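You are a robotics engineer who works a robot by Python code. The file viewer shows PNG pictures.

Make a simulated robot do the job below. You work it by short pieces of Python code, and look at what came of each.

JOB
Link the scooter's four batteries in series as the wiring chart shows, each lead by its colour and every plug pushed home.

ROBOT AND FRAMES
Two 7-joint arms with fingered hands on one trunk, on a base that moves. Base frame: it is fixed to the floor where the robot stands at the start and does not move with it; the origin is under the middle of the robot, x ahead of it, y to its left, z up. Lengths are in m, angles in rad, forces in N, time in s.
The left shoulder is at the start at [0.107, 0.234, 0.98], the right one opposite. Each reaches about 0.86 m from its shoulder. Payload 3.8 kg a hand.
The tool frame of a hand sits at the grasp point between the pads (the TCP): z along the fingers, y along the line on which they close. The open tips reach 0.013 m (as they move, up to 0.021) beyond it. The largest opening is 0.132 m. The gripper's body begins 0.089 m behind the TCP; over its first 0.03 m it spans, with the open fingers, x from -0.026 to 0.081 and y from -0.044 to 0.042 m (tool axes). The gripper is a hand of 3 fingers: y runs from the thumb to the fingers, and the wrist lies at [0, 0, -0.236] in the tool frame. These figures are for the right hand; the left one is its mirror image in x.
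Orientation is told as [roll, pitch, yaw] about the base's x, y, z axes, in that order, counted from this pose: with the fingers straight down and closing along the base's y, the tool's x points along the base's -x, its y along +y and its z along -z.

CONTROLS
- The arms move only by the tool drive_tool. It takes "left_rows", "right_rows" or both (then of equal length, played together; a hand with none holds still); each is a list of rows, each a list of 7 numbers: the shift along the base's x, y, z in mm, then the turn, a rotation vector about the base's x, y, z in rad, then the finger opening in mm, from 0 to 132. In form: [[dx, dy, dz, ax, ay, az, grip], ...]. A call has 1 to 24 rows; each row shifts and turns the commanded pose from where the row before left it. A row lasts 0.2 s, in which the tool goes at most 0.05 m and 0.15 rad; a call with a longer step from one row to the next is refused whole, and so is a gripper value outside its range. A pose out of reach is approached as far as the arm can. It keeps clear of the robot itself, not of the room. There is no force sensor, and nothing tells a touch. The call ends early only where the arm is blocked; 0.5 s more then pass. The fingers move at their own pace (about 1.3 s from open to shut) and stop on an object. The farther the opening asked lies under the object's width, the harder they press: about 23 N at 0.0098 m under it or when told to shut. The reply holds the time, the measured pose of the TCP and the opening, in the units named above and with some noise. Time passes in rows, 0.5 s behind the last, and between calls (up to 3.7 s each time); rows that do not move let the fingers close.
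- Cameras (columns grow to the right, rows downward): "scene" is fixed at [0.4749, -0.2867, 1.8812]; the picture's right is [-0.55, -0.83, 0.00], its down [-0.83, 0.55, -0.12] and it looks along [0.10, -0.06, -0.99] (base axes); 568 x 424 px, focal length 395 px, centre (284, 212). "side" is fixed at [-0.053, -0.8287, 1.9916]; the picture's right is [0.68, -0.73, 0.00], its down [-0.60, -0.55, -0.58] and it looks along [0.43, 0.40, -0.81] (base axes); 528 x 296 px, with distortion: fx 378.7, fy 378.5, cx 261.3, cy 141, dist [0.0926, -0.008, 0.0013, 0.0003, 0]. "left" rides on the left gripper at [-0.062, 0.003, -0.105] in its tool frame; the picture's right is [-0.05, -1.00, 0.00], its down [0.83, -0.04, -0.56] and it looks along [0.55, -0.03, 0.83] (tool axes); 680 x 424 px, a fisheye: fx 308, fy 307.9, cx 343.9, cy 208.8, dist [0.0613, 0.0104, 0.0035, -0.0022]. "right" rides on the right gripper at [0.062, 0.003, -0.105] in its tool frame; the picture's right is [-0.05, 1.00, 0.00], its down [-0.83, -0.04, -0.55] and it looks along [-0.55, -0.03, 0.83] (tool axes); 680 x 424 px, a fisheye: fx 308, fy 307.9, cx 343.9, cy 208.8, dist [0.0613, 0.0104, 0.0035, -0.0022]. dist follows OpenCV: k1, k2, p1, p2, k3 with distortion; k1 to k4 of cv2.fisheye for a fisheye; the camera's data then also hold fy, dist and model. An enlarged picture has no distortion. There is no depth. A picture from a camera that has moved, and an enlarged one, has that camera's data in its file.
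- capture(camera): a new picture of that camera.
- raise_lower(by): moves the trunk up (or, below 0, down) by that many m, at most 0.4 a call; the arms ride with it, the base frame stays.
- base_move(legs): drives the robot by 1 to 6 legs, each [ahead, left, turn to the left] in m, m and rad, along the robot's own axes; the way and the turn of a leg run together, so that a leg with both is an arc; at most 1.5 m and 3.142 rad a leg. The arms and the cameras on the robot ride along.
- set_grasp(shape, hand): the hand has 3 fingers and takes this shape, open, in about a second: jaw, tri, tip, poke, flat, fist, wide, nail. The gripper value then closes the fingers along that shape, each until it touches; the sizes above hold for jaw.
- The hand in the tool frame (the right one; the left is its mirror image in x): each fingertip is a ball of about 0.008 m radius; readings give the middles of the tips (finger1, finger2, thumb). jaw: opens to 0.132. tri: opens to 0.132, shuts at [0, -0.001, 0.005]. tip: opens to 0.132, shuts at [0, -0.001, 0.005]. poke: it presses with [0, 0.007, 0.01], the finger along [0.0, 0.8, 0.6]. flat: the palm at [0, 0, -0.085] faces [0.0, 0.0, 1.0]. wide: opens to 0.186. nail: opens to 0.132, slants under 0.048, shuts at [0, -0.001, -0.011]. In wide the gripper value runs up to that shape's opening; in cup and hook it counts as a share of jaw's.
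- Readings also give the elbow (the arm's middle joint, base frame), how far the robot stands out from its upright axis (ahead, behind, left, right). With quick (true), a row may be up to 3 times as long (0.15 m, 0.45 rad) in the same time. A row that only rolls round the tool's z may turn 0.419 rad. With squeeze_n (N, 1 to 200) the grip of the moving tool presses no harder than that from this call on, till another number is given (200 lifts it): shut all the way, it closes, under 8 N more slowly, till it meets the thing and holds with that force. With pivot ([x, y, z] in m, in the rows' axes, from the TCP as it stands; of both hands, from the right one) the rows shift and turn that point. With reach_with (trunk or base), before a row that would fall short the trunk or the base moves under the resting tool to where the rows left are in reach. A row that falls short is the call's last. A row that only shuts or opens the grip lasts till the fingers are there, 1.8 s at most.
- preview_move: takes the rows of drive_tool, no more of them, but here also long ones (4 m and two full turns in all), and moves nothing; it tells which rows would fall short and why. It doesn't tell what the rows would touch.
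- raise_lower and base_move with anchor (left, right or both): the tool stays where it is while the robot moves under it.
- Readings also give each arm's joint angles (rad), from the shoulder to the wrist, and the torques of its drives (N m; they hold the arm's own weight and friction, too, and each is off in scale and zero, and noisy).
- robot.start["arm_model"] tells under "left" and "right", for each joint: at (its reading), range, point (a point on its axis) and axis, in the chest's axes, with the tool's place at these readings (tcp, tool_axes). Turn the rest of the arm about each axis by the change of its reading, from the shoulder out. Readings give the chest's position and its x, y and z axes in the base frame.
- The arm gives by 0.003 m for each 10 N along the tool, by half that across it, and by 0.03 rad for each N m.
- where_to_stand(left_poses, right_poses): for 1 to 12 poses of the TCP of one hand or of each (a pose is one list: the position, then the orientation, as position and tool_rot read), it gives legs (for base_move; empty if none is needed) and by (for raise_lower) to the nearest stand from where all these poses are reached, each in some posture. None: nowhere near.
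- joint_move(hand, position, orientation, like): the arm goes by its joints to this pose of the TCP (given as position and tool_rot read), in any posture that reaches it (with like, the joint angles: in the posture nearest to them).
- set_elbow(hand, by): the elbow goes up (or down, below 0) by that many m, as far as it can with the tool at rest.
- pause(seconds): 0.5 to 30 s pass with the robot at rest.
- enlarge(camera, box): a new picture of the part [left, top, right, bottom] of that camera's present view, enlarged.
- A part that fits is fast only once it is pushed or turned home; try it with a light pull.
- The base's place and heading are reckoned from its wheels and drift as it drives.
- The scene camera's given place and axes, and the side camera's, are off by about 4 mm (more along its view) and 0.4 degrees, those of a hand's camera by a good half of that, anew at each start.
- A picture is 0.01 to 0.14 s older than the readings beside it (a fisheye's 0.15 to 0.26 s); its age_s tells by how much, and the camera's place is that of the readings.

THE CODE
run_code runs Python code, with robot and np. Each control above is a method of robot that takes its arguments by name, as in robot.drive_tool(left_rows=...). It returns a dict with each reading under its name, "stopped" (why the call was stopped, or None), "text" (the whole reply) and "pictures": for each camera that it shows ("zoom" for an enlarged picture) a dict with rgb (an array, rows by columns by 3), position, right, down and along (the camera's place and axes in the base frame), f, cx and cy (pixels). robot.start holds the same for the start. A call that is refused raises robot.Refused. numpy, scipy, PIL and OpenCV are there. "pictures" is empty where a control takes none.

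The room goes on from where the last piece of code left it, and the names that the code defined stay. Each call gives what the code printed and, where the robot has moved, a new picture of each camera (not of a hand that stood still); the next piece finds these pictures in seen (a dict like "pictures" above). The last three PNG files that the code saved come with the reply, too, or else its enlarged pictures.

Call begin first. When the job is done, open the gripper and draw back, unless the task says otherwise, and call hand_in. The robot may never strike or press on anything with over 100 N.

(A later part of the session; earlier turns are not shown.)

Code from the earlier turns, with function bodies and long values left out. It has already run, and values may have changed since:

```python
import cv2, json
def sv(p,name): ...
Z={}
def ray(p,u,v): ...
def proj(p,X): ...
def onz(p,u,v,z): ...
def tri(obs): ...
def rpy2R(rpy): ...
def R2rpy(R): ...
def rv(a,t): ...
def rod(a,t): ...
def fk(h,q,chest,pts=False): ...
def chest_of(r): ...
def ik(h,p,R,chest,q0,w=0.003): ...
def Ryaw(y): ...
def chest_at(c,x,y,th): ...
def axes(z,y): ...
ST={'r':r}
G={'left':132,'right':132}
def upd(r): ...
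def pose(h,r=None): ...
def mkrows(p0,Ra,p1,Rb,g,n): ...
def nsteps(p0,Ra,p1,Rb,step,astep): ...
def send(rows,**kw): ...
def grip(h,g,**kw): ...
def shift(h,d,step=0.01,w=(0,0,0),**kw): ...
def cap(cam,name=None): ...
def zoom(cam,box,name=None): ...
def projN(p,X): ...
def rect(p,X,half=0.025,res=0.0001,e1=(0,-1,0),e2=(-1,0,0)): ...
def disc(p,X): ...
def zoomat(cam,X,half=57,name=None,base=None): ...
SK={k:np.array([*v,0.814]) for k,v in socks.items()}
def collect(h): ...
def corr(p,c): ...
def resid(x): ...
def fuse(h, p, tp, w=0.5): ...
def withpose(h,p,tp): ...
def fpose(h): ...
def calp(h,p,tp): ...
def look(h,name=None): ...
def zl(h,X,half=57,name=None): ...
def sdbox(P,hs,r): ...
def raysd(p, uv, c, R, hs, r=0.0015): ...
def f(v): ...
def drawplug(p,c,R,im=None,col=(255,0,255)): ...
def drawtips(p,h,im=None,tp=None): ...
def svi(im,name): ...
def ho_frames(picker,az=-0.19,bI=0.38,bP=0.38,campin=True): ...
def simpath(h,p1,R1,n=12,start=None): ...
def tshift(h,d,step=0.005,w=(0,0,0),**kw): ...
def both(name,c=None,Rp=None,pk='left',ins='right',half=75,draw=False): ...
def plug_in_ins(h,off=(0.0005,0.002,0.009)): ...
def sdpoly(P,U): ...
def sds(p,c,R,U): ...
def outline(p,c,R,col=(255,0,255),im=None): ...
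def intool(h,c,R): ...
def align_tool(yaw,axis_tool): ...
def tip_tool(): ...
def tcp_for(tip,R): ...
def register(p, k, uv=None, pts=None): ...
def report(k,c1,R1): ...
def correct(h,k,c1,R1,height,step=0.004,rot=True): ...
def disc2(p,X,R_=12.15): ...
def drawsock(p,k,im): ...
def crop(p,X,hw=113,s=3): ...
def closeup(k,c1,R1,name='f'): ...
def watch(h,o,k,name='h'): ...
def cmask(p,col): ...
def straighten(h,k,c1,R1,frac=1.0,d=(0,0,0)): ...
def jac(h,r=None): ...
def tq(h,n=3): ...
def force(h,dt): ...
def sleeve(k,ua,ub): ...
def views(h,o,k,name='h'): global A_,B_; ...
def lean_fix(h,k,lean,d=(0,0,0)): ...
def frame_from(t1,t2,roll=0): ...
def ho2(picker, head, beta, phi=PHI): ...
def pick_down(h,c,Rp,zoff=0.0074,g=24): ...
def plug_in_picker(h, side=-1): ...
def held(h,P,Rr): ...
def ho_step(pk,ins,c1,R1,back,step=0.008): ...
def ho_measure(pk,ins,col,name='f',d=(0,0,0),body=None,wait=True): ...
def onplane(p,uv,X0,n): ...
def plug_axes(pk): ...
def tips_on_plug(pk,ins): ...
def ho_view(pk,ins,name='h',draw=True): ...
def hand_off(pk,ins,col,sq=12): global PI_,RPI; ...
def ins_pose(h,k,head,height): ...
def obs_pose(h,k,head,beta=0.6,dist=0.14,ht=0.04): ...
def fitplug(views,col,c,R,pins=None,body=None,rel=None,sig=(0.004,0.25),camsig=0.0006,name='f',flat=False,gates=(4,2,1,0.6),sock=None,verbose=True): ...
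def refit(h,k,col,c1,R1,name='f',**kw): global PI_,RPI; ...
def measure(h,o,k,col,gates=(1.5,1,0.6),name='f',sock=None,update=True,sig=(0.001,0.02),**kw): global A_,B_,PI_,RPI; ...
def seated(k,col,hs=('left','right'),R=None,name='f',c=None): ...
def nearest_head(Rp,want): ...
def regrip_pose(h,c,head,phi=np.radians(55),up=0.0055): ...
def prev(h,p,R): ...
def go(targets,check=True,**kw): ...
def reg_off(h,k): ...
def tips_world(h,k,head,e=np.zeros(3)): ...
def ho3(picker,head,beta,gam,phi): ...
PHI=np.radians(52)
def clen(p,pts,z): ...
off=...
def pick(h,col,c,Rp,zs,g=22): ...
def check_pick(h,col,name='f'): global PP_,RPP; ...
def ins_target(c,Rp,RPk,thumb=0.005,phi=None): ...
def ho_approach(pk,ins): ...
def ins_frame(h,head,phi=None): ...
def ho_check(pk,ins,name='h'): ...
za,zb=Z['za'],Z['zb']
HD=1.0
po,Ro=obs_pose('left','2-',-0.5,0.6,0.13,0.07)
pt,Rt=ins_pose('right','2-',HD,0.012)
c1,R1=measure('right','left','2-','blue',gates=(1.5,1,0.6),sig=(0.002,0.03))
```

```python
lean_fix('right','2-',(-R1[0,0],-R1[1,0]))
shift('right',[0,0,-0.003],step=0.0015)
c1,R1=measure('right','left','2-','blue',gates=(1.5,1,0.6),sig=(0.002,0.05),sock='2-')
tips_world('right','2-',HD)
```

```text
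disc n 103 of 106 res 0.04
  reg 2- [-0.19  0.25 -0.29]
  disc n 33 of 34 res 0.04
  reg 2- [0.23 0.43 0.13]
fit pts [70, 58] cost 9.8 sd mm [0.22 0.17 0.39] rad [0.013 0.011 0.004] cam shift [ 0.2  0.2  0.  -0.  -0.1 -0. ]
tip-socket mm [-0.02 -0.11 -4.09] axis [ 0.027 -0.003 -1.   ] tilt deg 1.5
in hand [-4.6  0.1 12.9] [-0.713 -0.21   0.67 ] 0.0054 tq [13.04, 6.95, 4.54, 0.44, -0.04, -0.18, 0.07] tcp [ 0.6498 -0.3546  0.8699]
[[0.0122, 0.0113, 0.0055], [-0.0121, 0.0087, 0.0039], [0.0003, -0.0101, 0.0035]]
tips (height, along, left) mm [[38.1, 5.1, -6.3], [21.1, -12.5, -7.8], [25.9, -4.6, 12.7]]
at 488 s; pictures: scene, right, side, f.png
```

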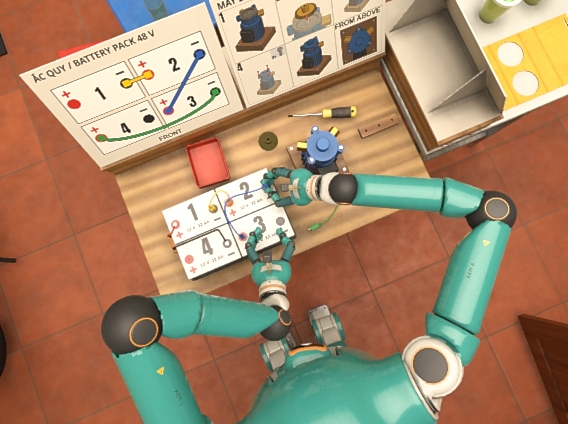

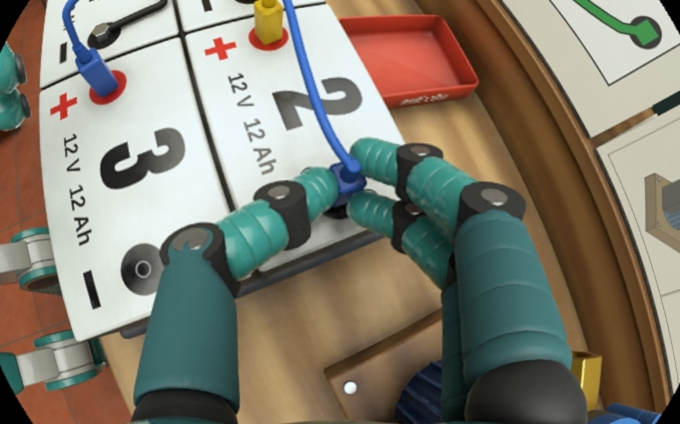

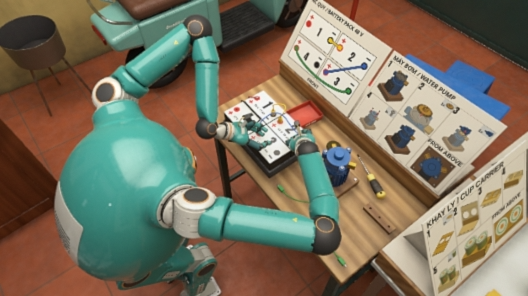

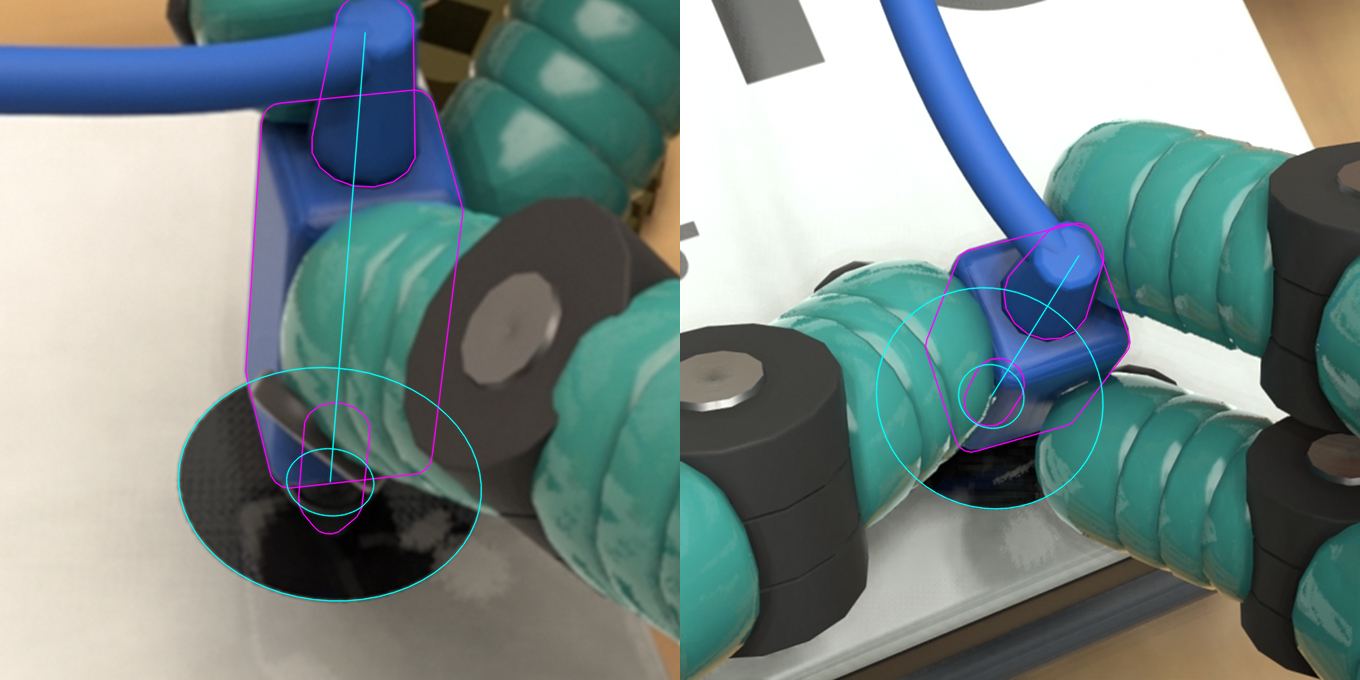

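```python
lean_fix('right','2-',(-0.012,0.0))
shift('right',[0,0,-0.005],step=0.0017)
c1,R1=measure('right','left','2-','blue',gates=(1.5,1,0.6),sig=(0.002,0.05),sock='2-')
tips_world('right','2-',HD)
```

```text
disc n 108 of 110 res 0.03
  reg 2- [-0.31  0.55 -0.55]
  disc n 31 of 31 res 0.03
  reg 2- [-0.4  -0.12 -0.14]
fit pts [79, 59] cost 12.6 sd mm [0.22 0.17 0.38] rad [0.012 0.011 0.004] cam shift [ 0.1  0.2 -0.   0.1 -0.1  0. ]
tip-socket mm [-0.22 -0.04 -5.67] axis [-0.014  0.004 -1.   ] tilt deg 0.8
in hand [-4.3  0.4 12.2] [-0.717 -0.243  0.653] 0.0056 tq [9.66, 6.82, 2.33, 0.16, -0.02, -0.99, 0.07] tcp [ 0.6513 -0.3538  0.8679]
[[0.0122, 0.0113, 0.0055], [-0.0121, 0.0087, 0.0039], [-0.0003, -0.0094, 0.0036]]
tips (height, along, left) mm [[36.0, 6.5, -7.2], [19.0, -11.1, -8.6], [23.5, -3.4, 11.1]]
at 489 s; pictures: scene, side, f.png
```

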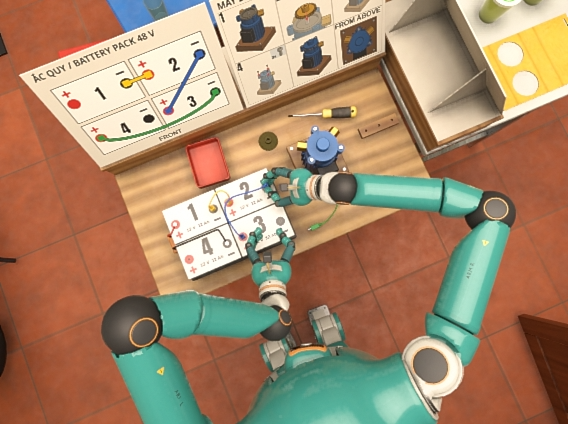

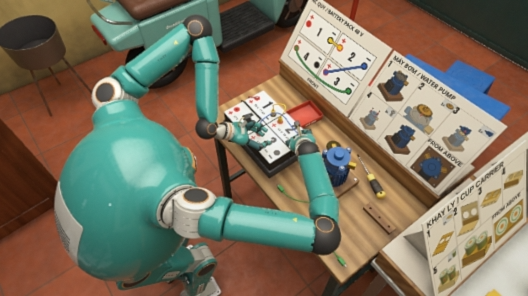

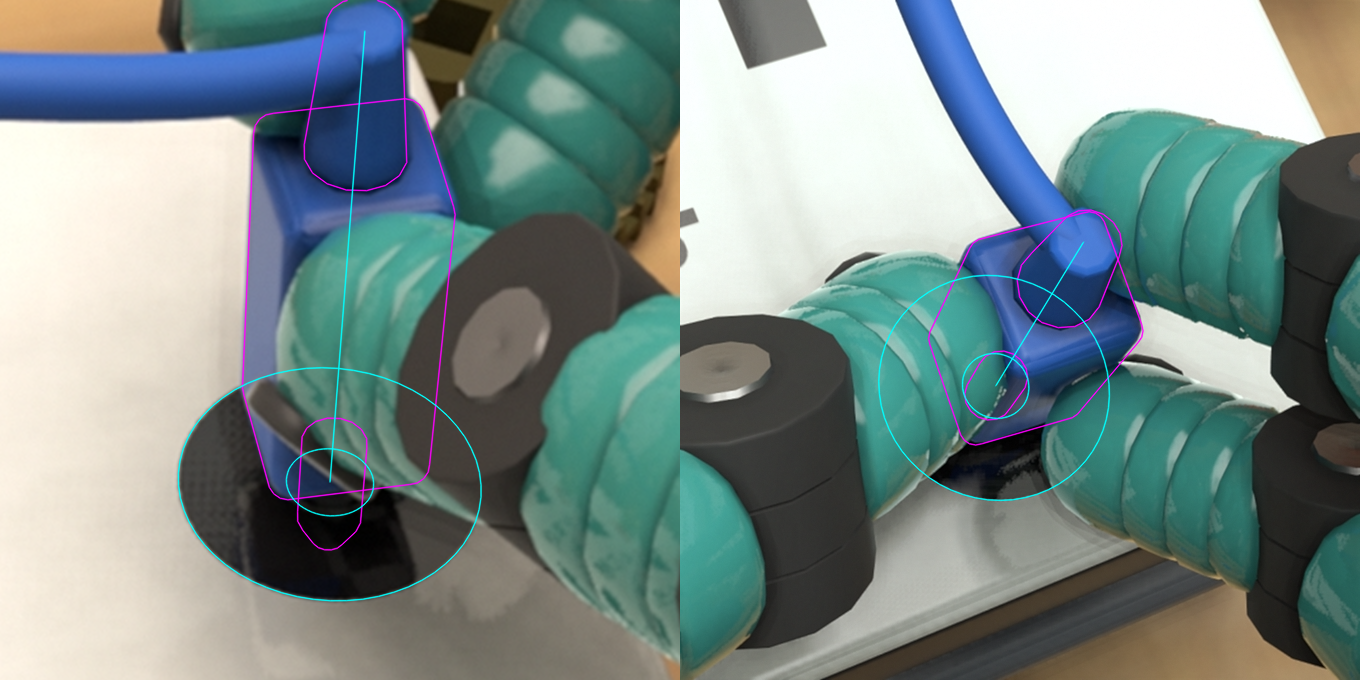

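```python
shift('right',[0,0,-0.005],step=0.0017)
c1,R1=measure('right','left','2-','blue',gates=(1.5,1,0.6),sig=(0.002,0.05),sock='2-')
tips_world('right','2-',HD)
```

```text
disc n 79 of 90 res 0.03
  reg 2- [-0.32  0.5  -0.53]
  disc n 25 of 25 res 0.03
  reg 2- [-0.02  0.15  0.02]
fit pts [78, 59] cost 13.7 sd mm [0.21 0.17 0.38] rad [0.013 0.012 0.004] cam shift [-0.   0.2 -0.1  0.1 -0.1  0.1]
tip-socket mm [ -0.16   0.   -10.09] axis [-0.013  0.009 -1.   ] tilt deg 0.9
in hand [-3.9  0.6 11.6] [-0.714 -0.246  0.655] 0.006 tq [9.98, 7.32, 2.86, 0.15, 0.04, -0.91, 0.06] tcp [ 0.651  -0.354   0.8626]
[[0.0117, 0.0123, 0.0061], [-0.0121, 0.0104, 0.0041], [-0.0003, -0.0094, 0.0036]]
tips (height, along, left) mm [[30.2, 6.3, -8.2], [14.0, -11.3, -10.2], [18.2, -3.8, 11.2]]
at 491 s; pictures: scene, right, side, f.png
```

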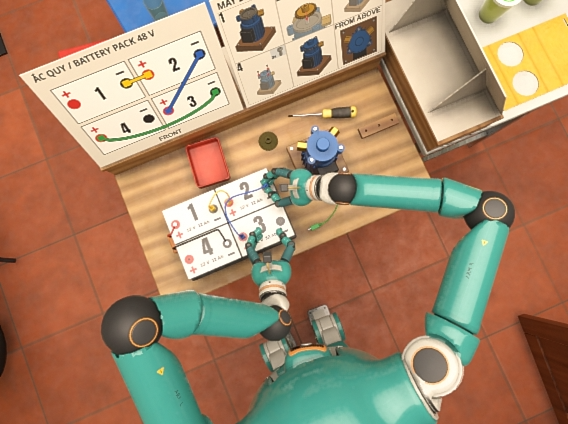

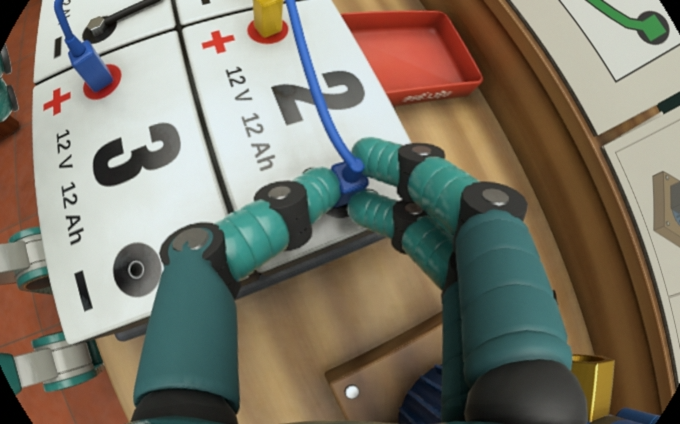

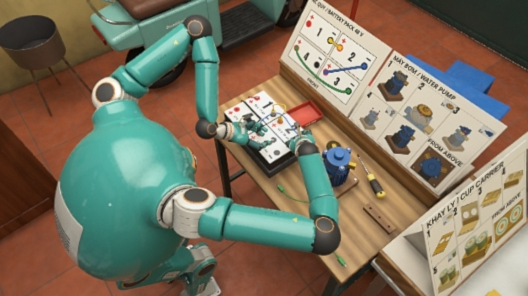

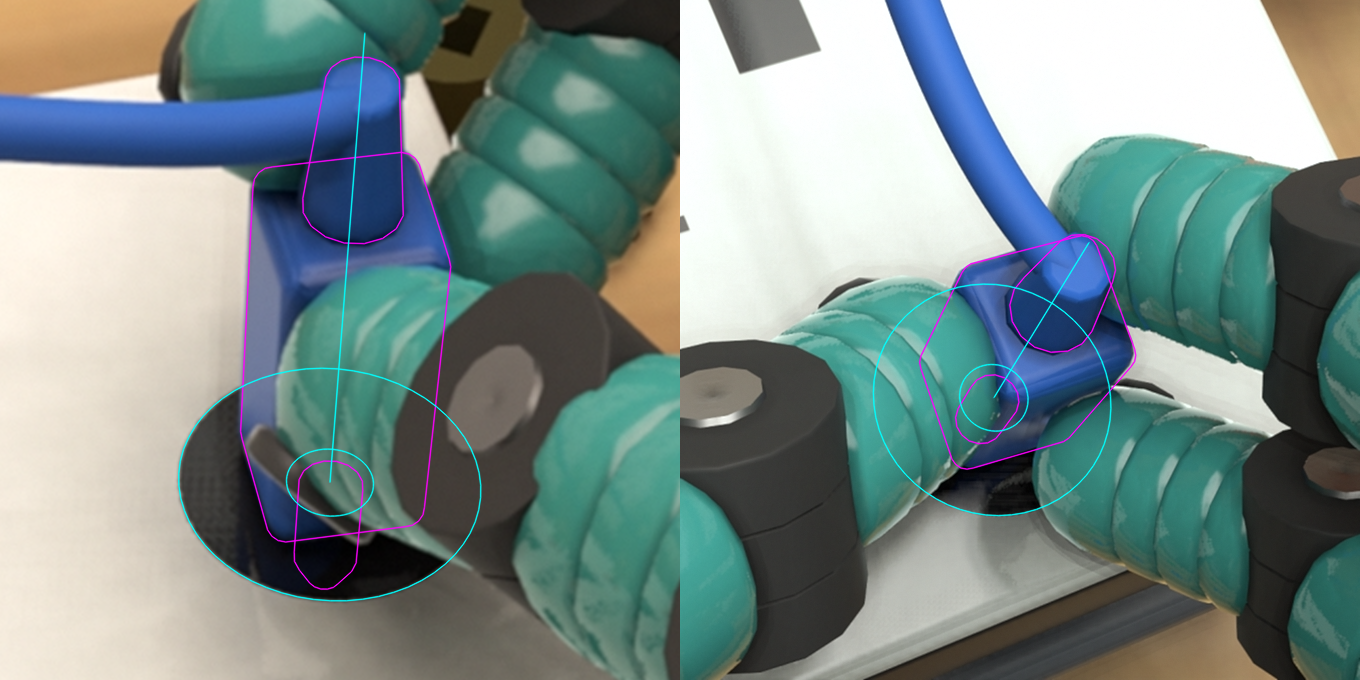

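```python
shift('right',[0,0,-0.0035],step=0.0017)
c1,R1=measure('right','left','2-','blue',gates=(1.5,1,0.6),sig=(0.002,0.05),sock='2-',name='f0')
shift('right',[0,0,0.0075],step=0.002); print(tq('right',1), fpose('right')[0])
grip('right',16); grip('right',30); print(fpose('right')[0])
shift('right',[0,0,0.004],step=0.002)
tshift('right',[0,0,-0.06],step=0.008)
upd(robot.pause(seconds=0.5))
cs,Rs=seated('2-','blue',R=R1)
c=zoomat('scene',[0.62,-0.28,0.85],half=70); sv(c,'c.png'); Z['c5']=c
```

```text
disc n 79 of 85 res 0.04
  reg 2- [-0.35  0.21 -0.41]
  disc n 20 of 20 res 0.03
  reg 2- [ 1.55 -0.49  0.43]
fit pts [78, 60] cost 13.8 sd mm [0.2  0.17 0.37] rad [0.013 0.01  0.004] cam shift [-0.   0.2 -0.1  0.1 -0.1  0.1]
tip-socket mm [ -0.23  -0.   -10.11] axis [-0.018  0.005 -1.   ] tilt deg 1.1
in hand [-3.9  0.6 11.4] [-0.721 -0.251  0.646] 0.0059 tq [6.86, 5.97, 0.27, -0.32, 0.07, -1.67, 0.14] tcp [ 0.6495 -0.3532  0.862 ]
[[0.0117, 0.0123, 0.0061], [-0.0121, 0.0104, 0.0041], [-0.0003, -0.0094, 0.0036]]
[12.77  7.37  4.59  0.5  -0.06 -0.26  0.06] [ 0.65   -0.3541  0.8635]
[ 0.6508 -0.3536  0.8608]
  disc n 136 of 136 res 0.03
  reg 2- [-1.01 -0.06 -0.83]
  disc n 130 of 130 res 0.04
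  reg 2- [ 0.81 -0.26  0.26]
2- score 459 front face over the top mm -0.08
tip-socket mm [  0.     0.01 -10.03] axis [-0.007  0.001 -1.   ] tilt deg 0.4
at 499 s; pictures: scene, right, side, f0.png, f.png, c.png
```

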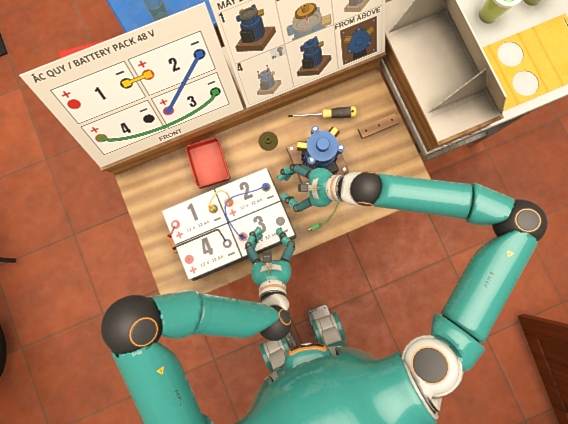

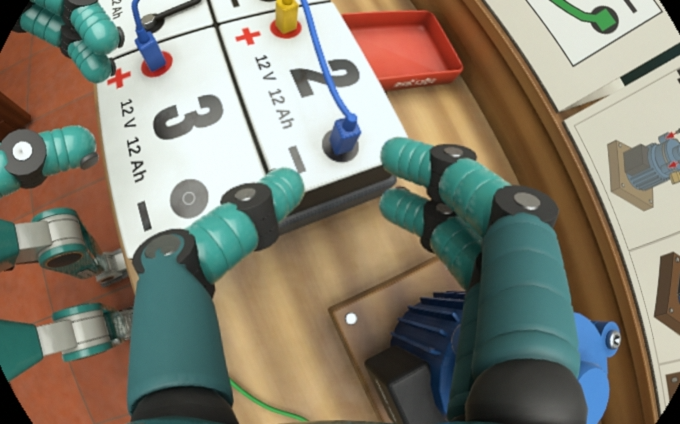

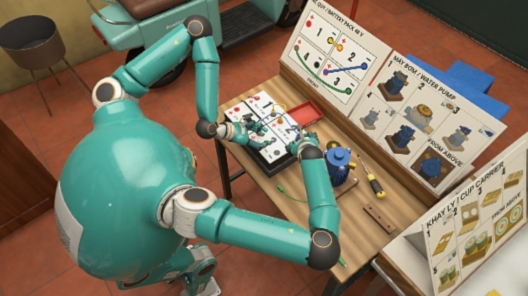

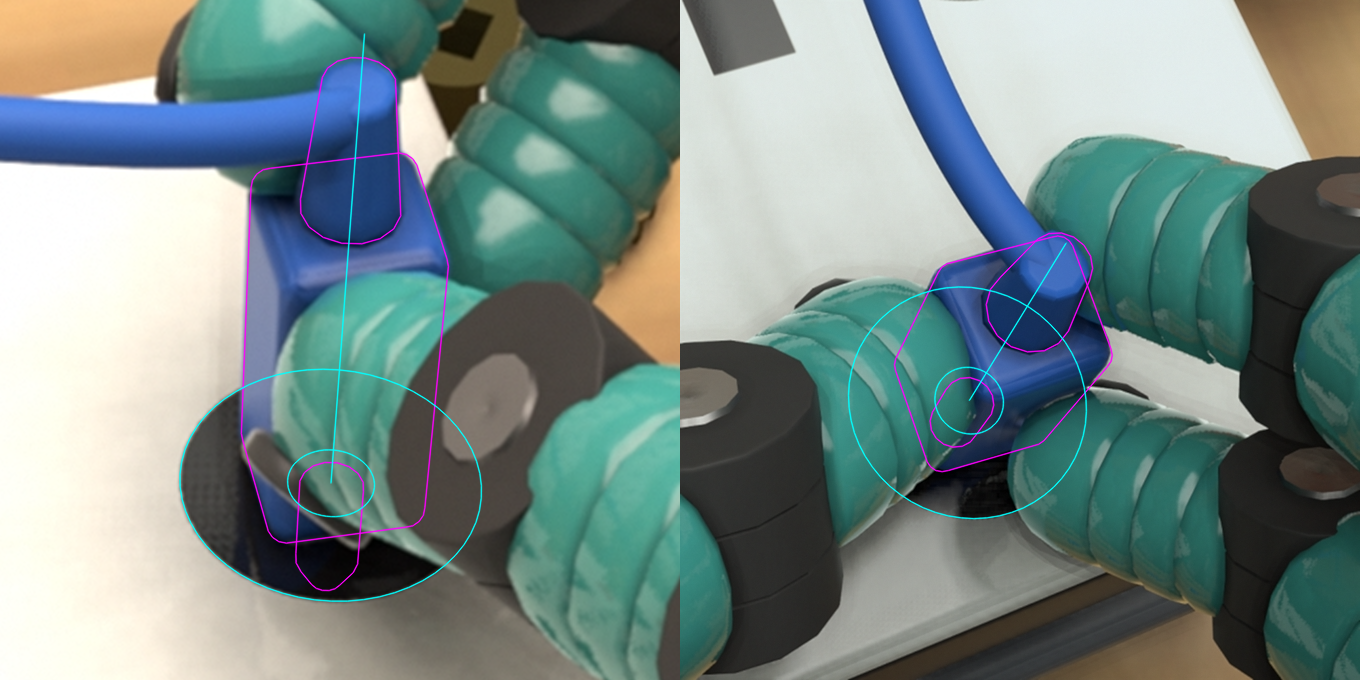

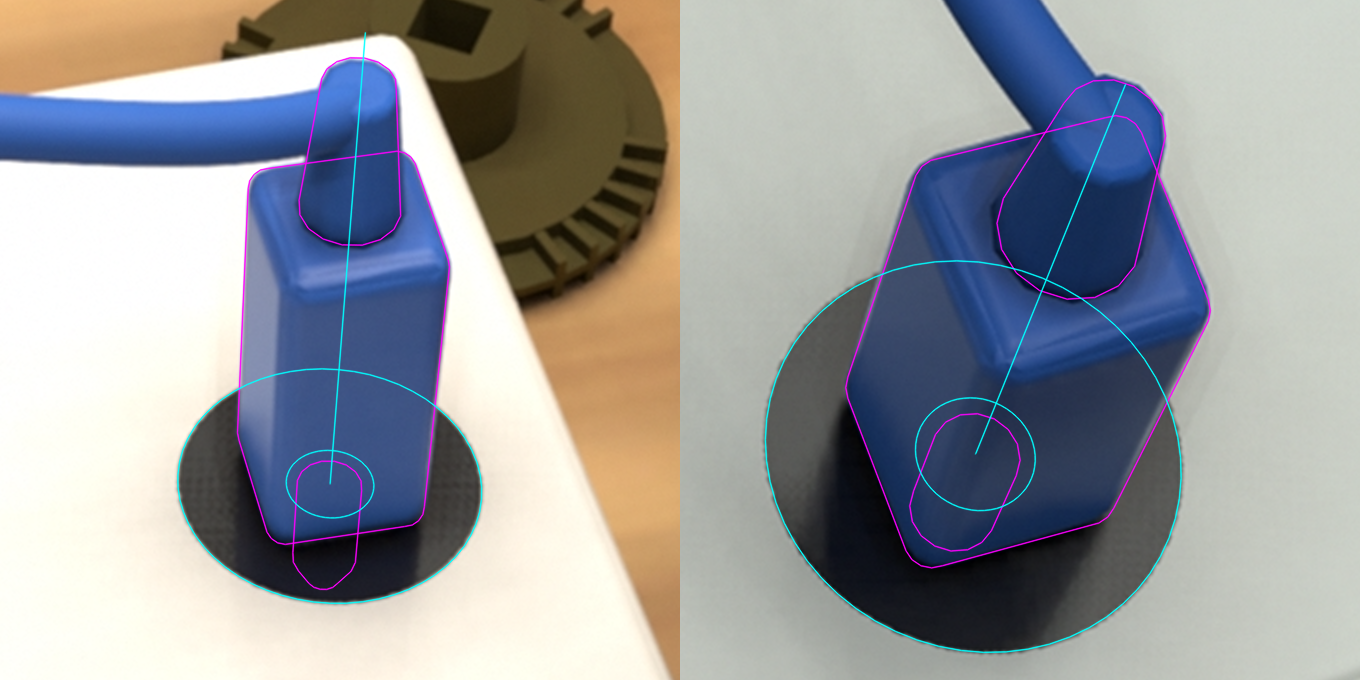

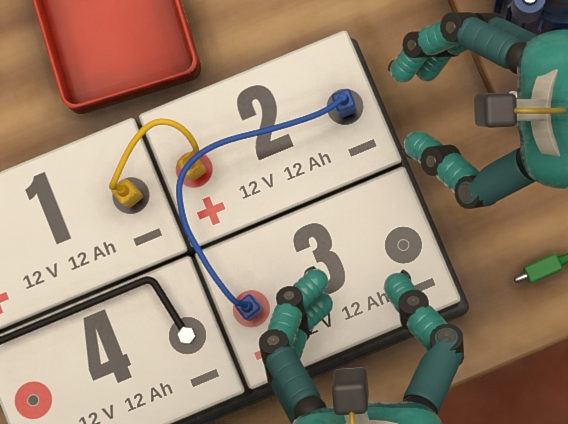

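```python
AM=robot.start['arm_model']
print([j['range'] for j in AM['right']['joints']] if 'joints' in AM['right'] else AM['right'])
print({k:v for k,v in ST['r'].items() if 'chest' in k})
p,R=fpose('right'); go({'right':(p+[0,0,0.09],None)})
p,R=fpose('left'); go({'left':(p+[0.03,0.04,0.08],None)})
c=zoomat('scene',[0.48,-0.55,0.75],half=90); sv(c,'c.png'); Z['c6']=c
```

```text
{'at': [1.89333, 1.20201, -0.63041, 2.18009, 1.92946, -2.0101, -0.06912], 'range': [[-1.15192, 2.96706], [-0.40143, 2.56563], [-2.56563, 2.56563], [0.03491, 2.51327], [-2.86234, 2.86234], [-2.00713, 2.00713], [-3.00197, 3.00197]], 'point': [[0.02, -0.1739, 0.0], [0.0393, -0.235, 0.0257], [0.0962, -0.3019, 0.0662], [0.2343, -0.4396, 0.1835], [0.2339, -0.3599, 0.2434], [0.1961, -0.1771, 0.3216], [0.2269, -0.1771, 0.2761]], 'axis': [[0.0, -0.9553, 0.2955], [0.3169, -0.2803, -0.9061], [0.5881, -0.6915, 0.4196], [-0.7879, -0.3726, 0.4902], [-0.1868, 0.9032, 0.3863], [0.826, -0.0685, 0.5596], [0.5608, -0.0007, -0.8279]], 'slides': [False, False, False, False, False, False, False], 'tcp': [0.3287, -0.1772, 0.1259], 'tool_axes': [[-0.8279, -0.0005, -0.5608], [0.0, 1.0, -0.0008], [0.5608, -0.0007, -0.8279]]}
{'chest position': [0.1433, -0.1704, 1.0974], 'chest axes': [[0.8954, -0.1723, -0.4105], [0.189, 0.982, 0.0], [0.4031, -0.0776, 0.9119]]}
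left at [ 0.5726 -0.2501  0.989 ] err mm [-1.2 -2.8 -1.4] rad [ 0.001  0.    -0.002] q [2.62, 0.84, -1.96, 2.45, -2.39, 1.22, 0.6] open 0.0331
at 501 s; pictures: scene, right, left, side, c.png
```

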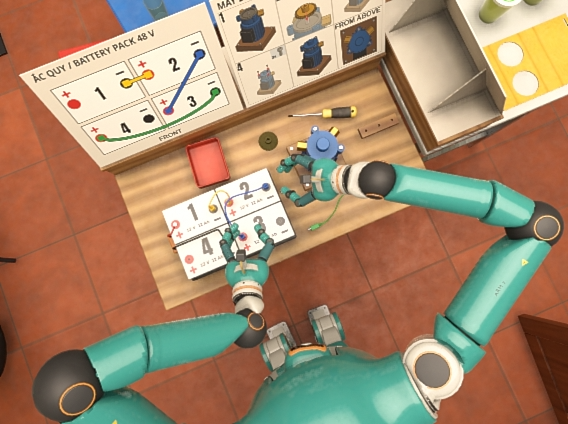

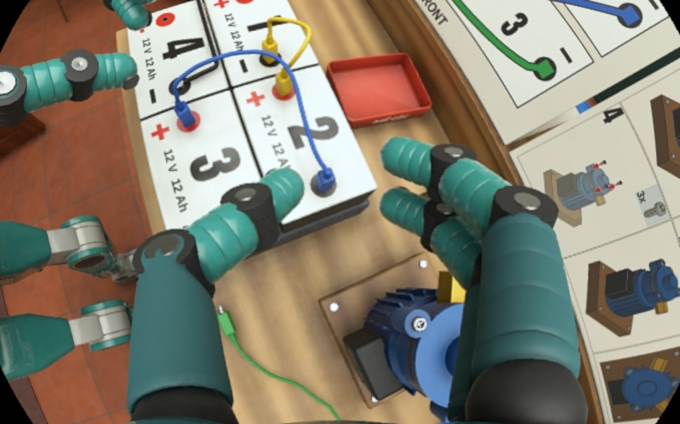

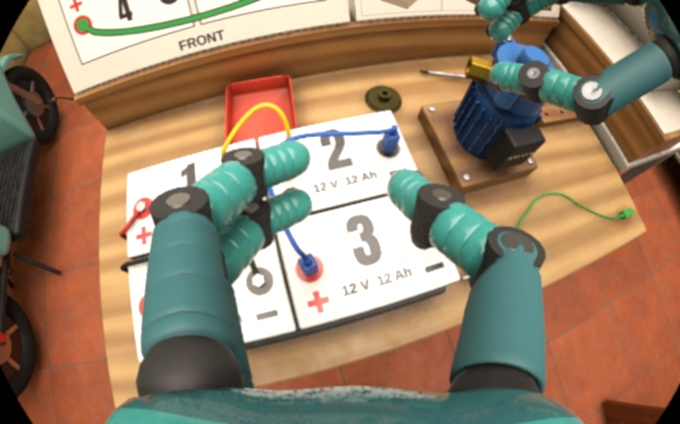

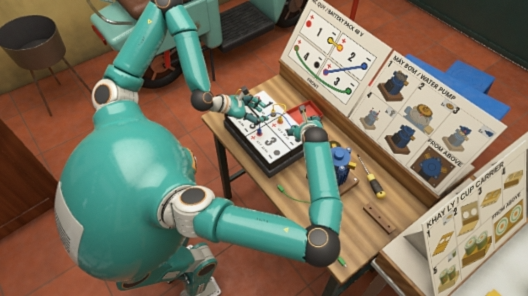

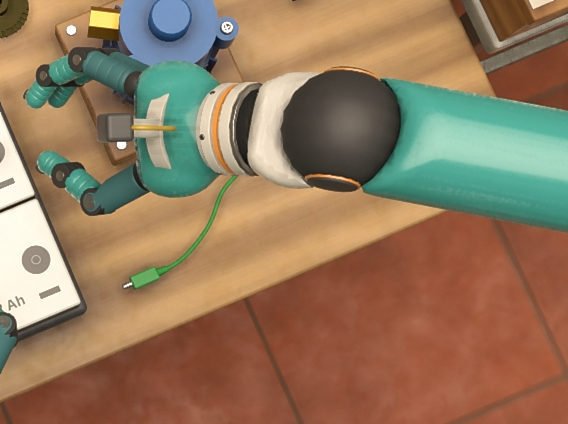

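```python
ch=chest_of(ST['r'])
qR=np.array(ST['r']['right_joint angles']); qL=np.array([2.28,1.18,-1.35,2.06,-1.33,0.7,-1.3]); print(qR)
def tst(h,p,R,q0):
    q=q0
    for i in range(2): q,e,mg=ik(h,np.array(p),R,ch,q)
    return '%s e%.4f m%.2f'%(q.round(2).tolist(),e,mg)
for Hh in ((0.60,-0.22,0.98),(0.62,-0.18,0.98),(0.65,-0.16,0.99),(0.63,-0.24,0.98),(0.56,-0.42,1.08),(0.58,-0.40,1.08)):
    for hd in (0.5,0.8):
        RP,RI,a=ho3('right',hd,0.6,0.3,PHI)
        print(Hh,hd,'R',tst('right',Hh,RP,qR),'| L',tst('left',Hh,RI,qL))
for hd in (-0.9,-1.1,-1.4):
    print('3-',hd,tst('left',SK['3-']+[0,0,0.02],ins_frame('left',hd),qL))
for hd in (-1.0,-1.2,-1.4,-1.7):
    print('4+',hd,tst('left',SK['4+']+[0,0,0.02],ins_frame('left',hd),qL))
for P in ((0.42,-0.55,1.05),(0.42,-0.60,1.05)):
    print(P,tst('left',P,ins_frame('left',-1.4),qL))
```

```text
[ 1.791  1.506 -1.21   2.056  1.772 -0.7    1.243]
(0.6, -0.22, 0.98) 0.5 R [1.59, 0.86, -0.93, 2.32, 0.7, -1.33, 2.93] e0.0000 m0.07 | L [1.91, 1.28, -1.35, 1.89, -0.89, 0.82, -1.44] e0.0000 m0.62
(0.6, -0.22, 0.98) 0.8 R [1.59, 1.03, -0.95, 2.24, 0.99, -0.93, 2.56] e0.0000 m0.28 | L [2.07, 1.35, -1.54, 2.1, -1.24, 0.57, -0.87] e0.0000 m0.41
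(0.62, -0.18, 0.98) 0.5 R [1.64, 0.73, -0.97, 2.2, 0.66, -1.35, 2.93] e0.0000 m0.07 | L [1.87, 1.35, -1.32, 1.84, -0.81, 0.9, -1.58] e0.0000 m0.67
(0.62, -0.18, 0.98) 0.8 R [2.79, 0.74, -2.39, 2.13, 2.86, 0.35, 1.38] e0.0000 m0.00 | L [2.01, 1.45, -1.49, 2.06, -1.08, 0.63, -1.1] e0.0000 m0.46
(0.65, -0.16, 0.99) 0.5 R [2.97, 0.4, -2.57, 2.01, 2.86, 0.44, 1.92] e0.0257 m0.00 | L [1.86, 1.34, -1.29, 1.71, -0.76, 1.0, -1.67] e0.0000 m0.80
(0.65, -0.16, 0.99) 0.8 R [2.77, 0.68, -2.35, 1.99, 2.86, 0.27, 1.43] e0.0000 m0.00 | L [1.97, 1.46, -1.44, 1.94, -0.96, 0.71, -1.25] e0.0000 m0.57
(0.63, -0.24, 0.98) 0.5 R [1.58, 0.92, -0.92, 2.24, 0.75, -1.22, 2.85] e0.0000 m0.15 | L [1.91, 1.17, -1.32, 1.74, -0.89, 0.88, -1.48] e0.0000 m0.77
(0.63, -0.24, 0.98) 0.8 R [1.63, 1.08, -1.0, 2.13, 1.09, -0.83, 2.45] e0.0000 m0.38 | L [2.06, 1.26, -1.51, 1.96, -1.19, 0.6, -0.94] e0.0000 m0.55
(0.56, -0.42, 1.08) 0.5 R [1.87, 1.82, -1.09, 2.38, 1.54, -0.7, 2.42] e0.0000 m0.14 | L [2.24, 0.75, -1.35, 1.55, -1.0, 0.85, -1.04] e0.0000 m0.73
(0.56, -0.42, 1.08) 0.8 R [1.85, 1.82, -1.14, 2.19, 2.12, -0.65, 1.63] e0.0000 m0.32 | L [2.4, 0.79, -1.51, 1.73, -1.3, 0.67, -0.45] e0.0000 m0.57
(0.58, -0.4, 1.08) 0.5 R [1.87, 1.7, -1.07, 2.34, 1.44, -0.76, 2.51] e0.0000 m0.18 | L [2.21, 0.79, -1.33, 1.53, -0.98, 0.89, -1.11] e0.0000 m0.76
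(0.58, -0.4, 1.08) 0.8 R [1.87, 1.72, -1.15, 2.16, 2.01, -0.66, 1.75] e0.0000 m0.35 | L [2.36, 0.85, -1.5, 1.73, -1.25, 0.69, -0.54] e0.0000 m0.60
3- -0.9 [1.61, 0.73, -1.33, 2.21, -2.73, 1.21, -0.29] e0.0000 m0.14
3- -1.1 [1.56, 0.82, -1.27, 2.19, -2.6, 0.98, -0.55] e0.0000 m0.26
3- -1.4 [1.64, 0.92, -1.34, 2.07, -2.23, 0.61, -1.01] e0.0000 m0.44
4+ -1.0 [1.33, 1.69, -1.28, 2.37, -2.44, 0.34, -0.77] e0.0000 m0.15
4+ -1.2 [1.7, 1.69, -1.69, 2.24, -1.44, 0.17, -1.86] e0.0000 m0.27
4+ -1.4 [1.37, 1.65, -1.27, 2.11, -0.85, 0.42, -2.57] e0.0000 m0.41
4+ -1.7 [1.32, 1.53, -1.14, 1.88, -0.69, 0.79, -2.9] e0.0000 m0.10
(0.42, -0.55, 1.05) [2.38, 0.33, -1.38, 1.7, -1.95, 0.8, -0.57] e0.0000 m0.58
(0.42, -0.6, 1.05) [2.45, 0.2, -1.43, 1.47, -1.84, 0.72, -0.66] e0.0000 m0.52
at 501 s; pictures: none, as the robot has not moved
```

```python
TZ=0.7397
cg=onz(Z['c'],486,173,0.7525)+off; print(cg)
go({'left':([0.54,-0.18,1.05],ins_frame('left',-1.1))},quiet=False)
G['right']=24
go({'right':([0.50,-0.47,1.03],None)})
go({'right':([0.44,-0.68,0.95],Ryaw(-1.75))},quiet=False)
go({'right':([cg[0],cg[1],TZ+0.07],Ryaw(-1.75))},quiet=False); upd(robot.pause(seconds=0.5))
za=zl('right',cg,half=75); sv(za,'r.png')
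```

```text
[ 0.4315 -0.7258  0.7525]
Traceback (most recent call last):
  File "code137", line 3, in <module>
    go({'left':([0.54,-0.18,1.05],ins_frame('left',-1.1))},quiet=False)
    ~~^^^^^^^^^^^^^^^^^^^^^^^^^^^^^^^^^^^^^^^^^^^^^^^^^^^^^^^^^^^^^^^^^
  File "code80", line 10, in go
    if 'every row' not in t: raise RuntimeError(h+': '+t)
                             ^^^^^^^^^^^^^^^^^^^^^^^^^^^^
RuntimeError: left: left hand would fall short: row 2, 3, 4, 5, 6 (row 2: joint 1, 4 at its end (1 is at the shoulder); short by 0.007 m and 0.052 rad; another posture of the arm reaches the last pose; with reach_with the robot looks for a place from which the rows are in reach)
at 501 s; pictures: scene, side
```

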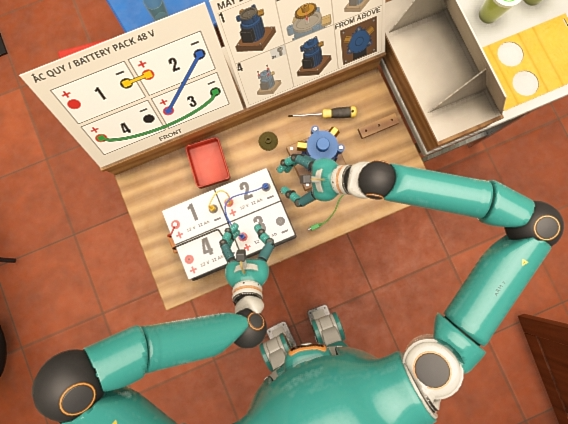

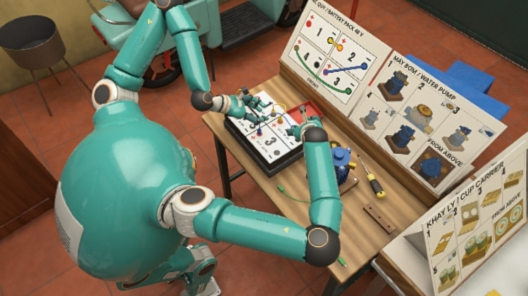

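```python
G['right']=24
go({'right':([0.53,-0.50,1.03],None)})
go({'right':([0.44,-0.68,0.95],Ryaw(-1.75))},quiet=False)
go({'left':([0.61,-0.26,1.03],ins_frame('left',-1.3))},quiet=False)
go({'right':([cg[0],cg[1],TZ+0.07],Ryaw(-1.75))},quiet=False); upd(robot.pause(seconds=0.5))
za=zl('right',cg,half=75); sv(za,'r.png')
```

```text
right at [ 0.4408 -0.6804  0.9509] err mm [ 0.8 -0.4  0.9] rad [-0.003  0.002 -0.001] q [1.56, 1.9, -1.06, 1.89, 1.86, -1.54, 0.41] open 0.0249
left at [ 0.6101 -0.257   1.0308] err mm [0.1 3.  0.8] rad [-0.     0.002 -0.002] q [2.6, 1.23, -2.06, 2.1, -1.25, 0.26, -1.43] open 0.0331
right at [ 0.4316 -0.7248  0.8093] err mm [ 0.1  1.  -0.4] rad [-0.001  0.    -0.001] q [1.3, 1.83, -1.22, 1.81, 1.74, -1.16, 0.3] open 0.0249
at 510 s; pictures: scene, right, left, side, r.png
```

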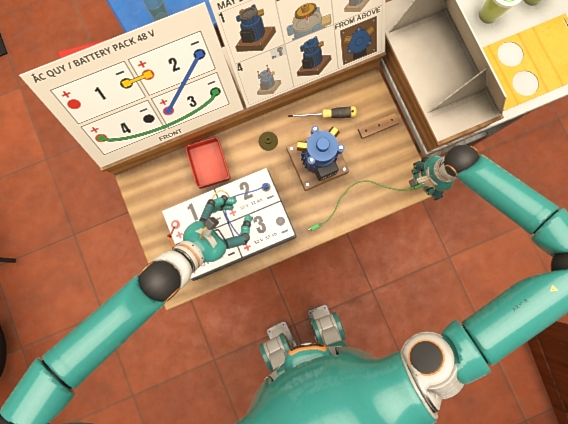

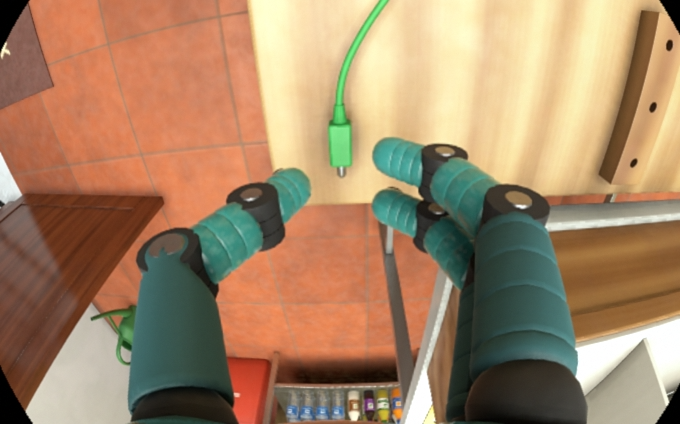

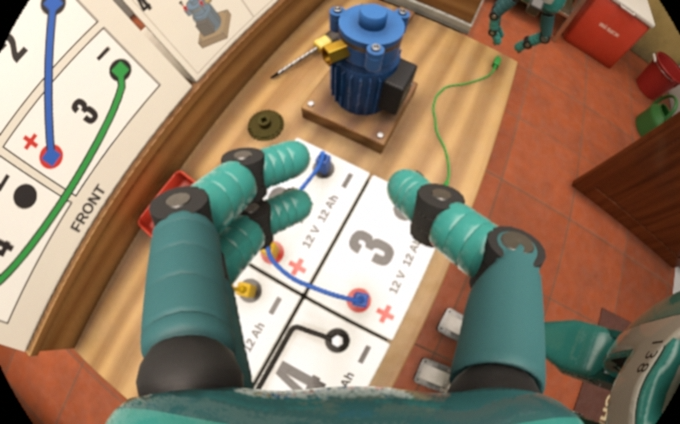

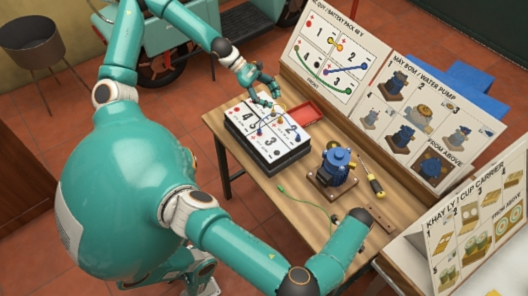

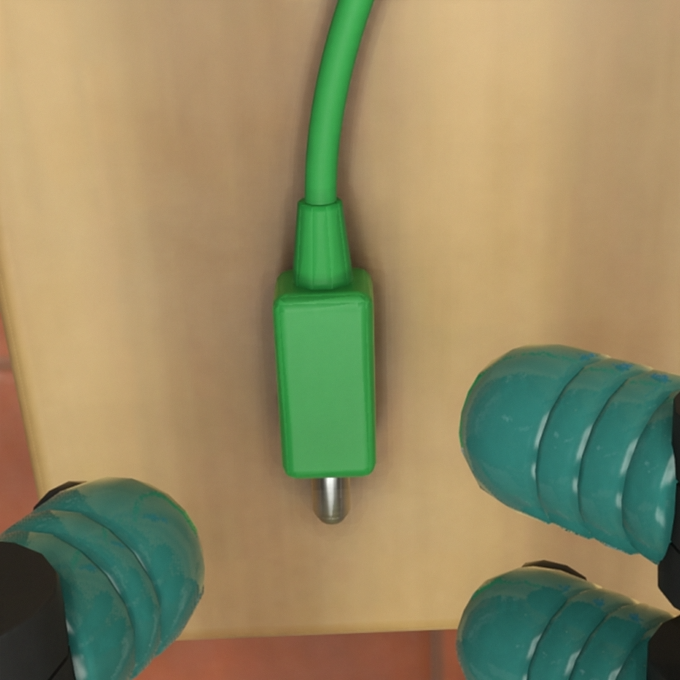

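```python
cg,Rg=frame_from(onz(za,330,520,TZ+0.0064),onz(za,320,203,TZ+0.0064))
c1,R1=fitplug([za],'green',cg,Rg,camsig=0.0001,gates=(3,1.5,1,0.6),name=None); print('free',c1)
cg,Rg=fitplug([za],'green',cg,Rg,camsig=0.0001,flat=TZ+0.0064,gates=(3,1.5,1,0.6),name=None); print(cg,np.arctan2(Rg[1,0],Rg[0,0]))
if abs(c1[2]-cg[2])<0.003:
    pick('right','green',cg,Rg,TZ)
    shift('right',[0,0.003,0.016],step=0.006)
    check_pick('right','green')
```

```text
fit pts [167] cost 14.2 sd mm [0.15 0.28 0.63] rad [0.019 0.04  0.006] cam shift [-0. -0. -0.]
free [ 0.429  -0.7284  0.7495]
fit pts [163] cost 21.8 sd mm [0.11 0.15 0.19] rad [0.009 0.01  0.004] cam shift [-0.  -0.  -0.1]
[ 0.4286 -0.7298  0.7463] -1.7750844843264661
at 510 s; pictures: none, as the robot has not moved
```

```python
za1=za; G['right']=22
go({'right':([cg[0],cg[1],TZ+0.036],Ryaw(-1.775))},step=0.012); upd(robot.pause(seconds=0.5))
za=zl('right',cg+[0,0,0.005],half=75)
c1,R1=fitplug([za],'green',cg,Rg,camsig=0.0001,gates=(3,1.5,1,0.6),name=None); print('free',c1)
c2,R2=fitplug([za1,za],'green',cg,Rg,camsig=0.0005,gates=(3,1.5,1,0.6),name='f'); print('two',c2,R2)
c3,R3=fitplug([za],'green',cg,Rg,camsig=0.0001,flat=TZ+0.0064,gates=(3,1.5,1,0.6),name='f0'); print('flat',c3)
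```

```text
fit pts [201] cost 16.1 sd mm [0.14 0.24 0.5 ] rad [0.016 0.032 0.004] cam shift [-0. -0. -0.]
free [ 0.4296 -0.7277  0.7492]
fit pts [167, 206] cost 33.1 sd mm [0.36 0.39 0.52] rad [0.007 0.03  0.002] cam shift [ 0.3  0.4 -0.2 -0.3 -0.4  0.2]
two [ 0.4293 -0.728   0.7492] [[-0.1957  0.9804  0.0238]
 [-0.9688 -0.1971  0.1501]
 [ 0.1519  0.0063  0.9884]]
fit pts [201] cost 30.1 sd mm [0.11 0.15 0.18] rad [0.008 0.01  0.004] cam shift [-0.  -0.  -0.1]
flat [ 0.4292 -0.7288  0.7465]
at 511 s; pictures: scene, right, side, f.png, f0.png
```

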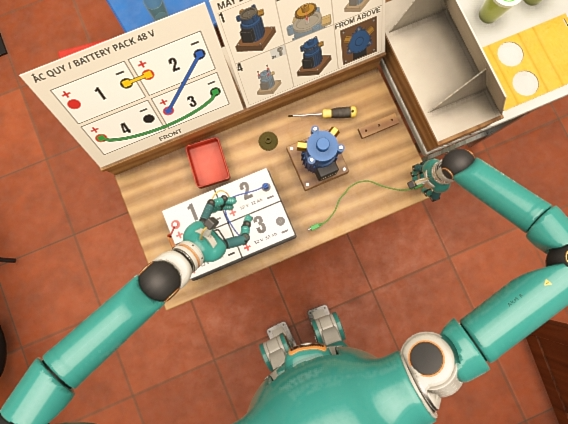

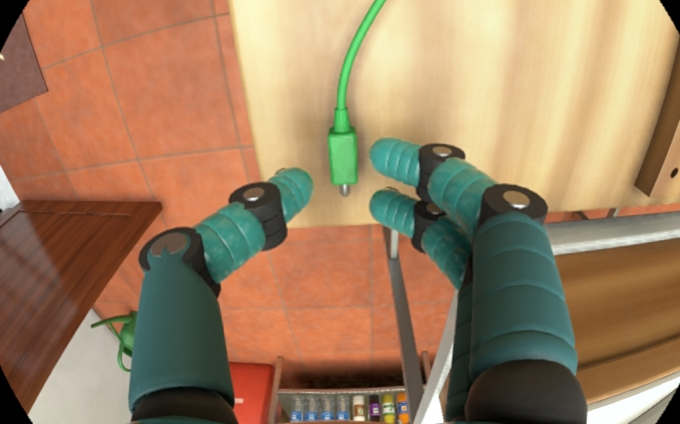

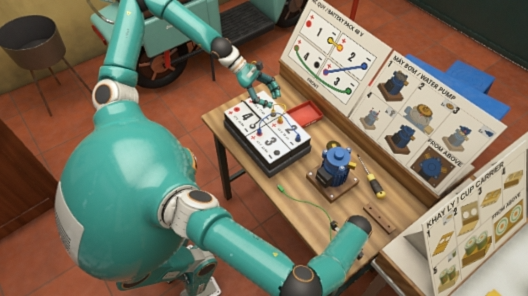

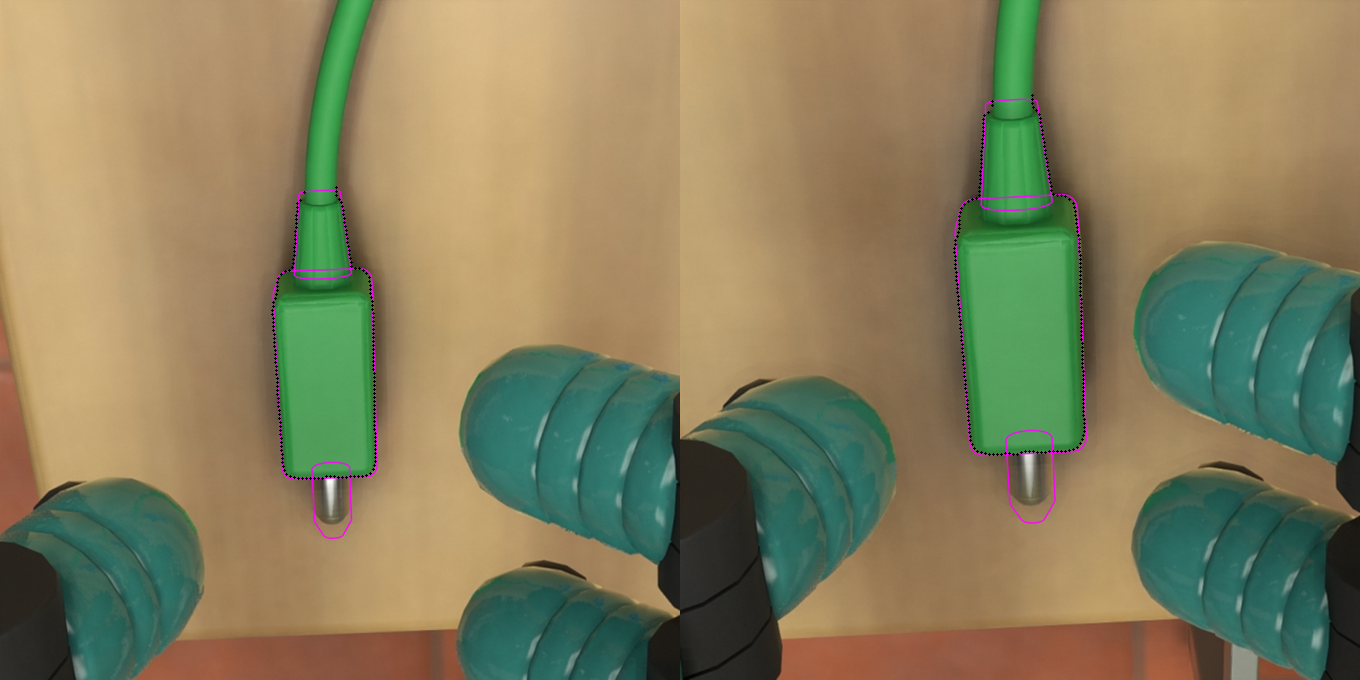

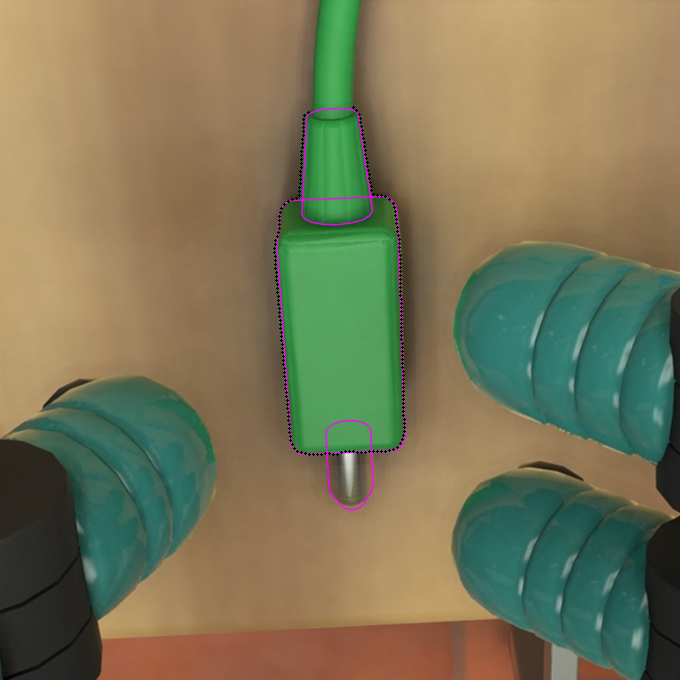

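```python
_cmask0=cmask
def cmask(p,col):
    m,occ=_cmask0(p,col)
    if col=='green': m=cv2.erode(m,np.ones((3,3),'uint8'))
    return m,occ
c1,R1=fitplug([za],'green',c3,R3,camsig=0.0001,gates=(3,1.5,1,0.6),name=None); print('free',c1,R1[:,0])
c3,R3=fitplug([za],'green',c3,R3,camsig=0.0001,flat=TZ+0.0064,gates=(3,1.5,1,0.6),name=None); print('flat',c3,intool('right',c3,R3)[0])
pick_down('right',c3,R3,g=22)
shift('right',[0,0.003,0.016],step=0.006)
check_pick('right','green')
```

```text
fit pts [199] cost 12.5 sd mm [0.14 0.23 0.46] rad [0.016 0.032 0.004] cam shift [-0. -0. -0.]
free [ 0.4293 -0.7286  0.7471] [-0.2016 -0.9793 -0.0185]
fit pts [199] cost 14.3 sd mm [0.11 0.14 0.18] rad [0.008 0.01  0.003] cam shift [ 0.  0. -0.]
flat [ 0.4292 -0.729   0.7463] [0.0011 0.0001 0.0307]
at [ 0.4298 -0.7286  0.7542] [-0.0004 -0.0006  0.0079]
0.0117 [[0.0119, 0.0117, 0.0048], [-0.0119, 0.011, 0.005], [0.0003, -0.0144, 0.0025]]
fit pts [172] cost 12.4 sd mm [0.14 0.29 0.53] rad [0.01  0.028 0.003] cam shift [ 0. -0. -0.]
[ 0.0127 -1.2527  6.4406] [[-0.9994 -0.0054 -0.0346]
 [-0.0051  0.9999 -0.0108]
 [ 0.0346 -0.0106 -0.9993]] 0.0116
at 517 s; pictures: scene, right, side, f.png
```

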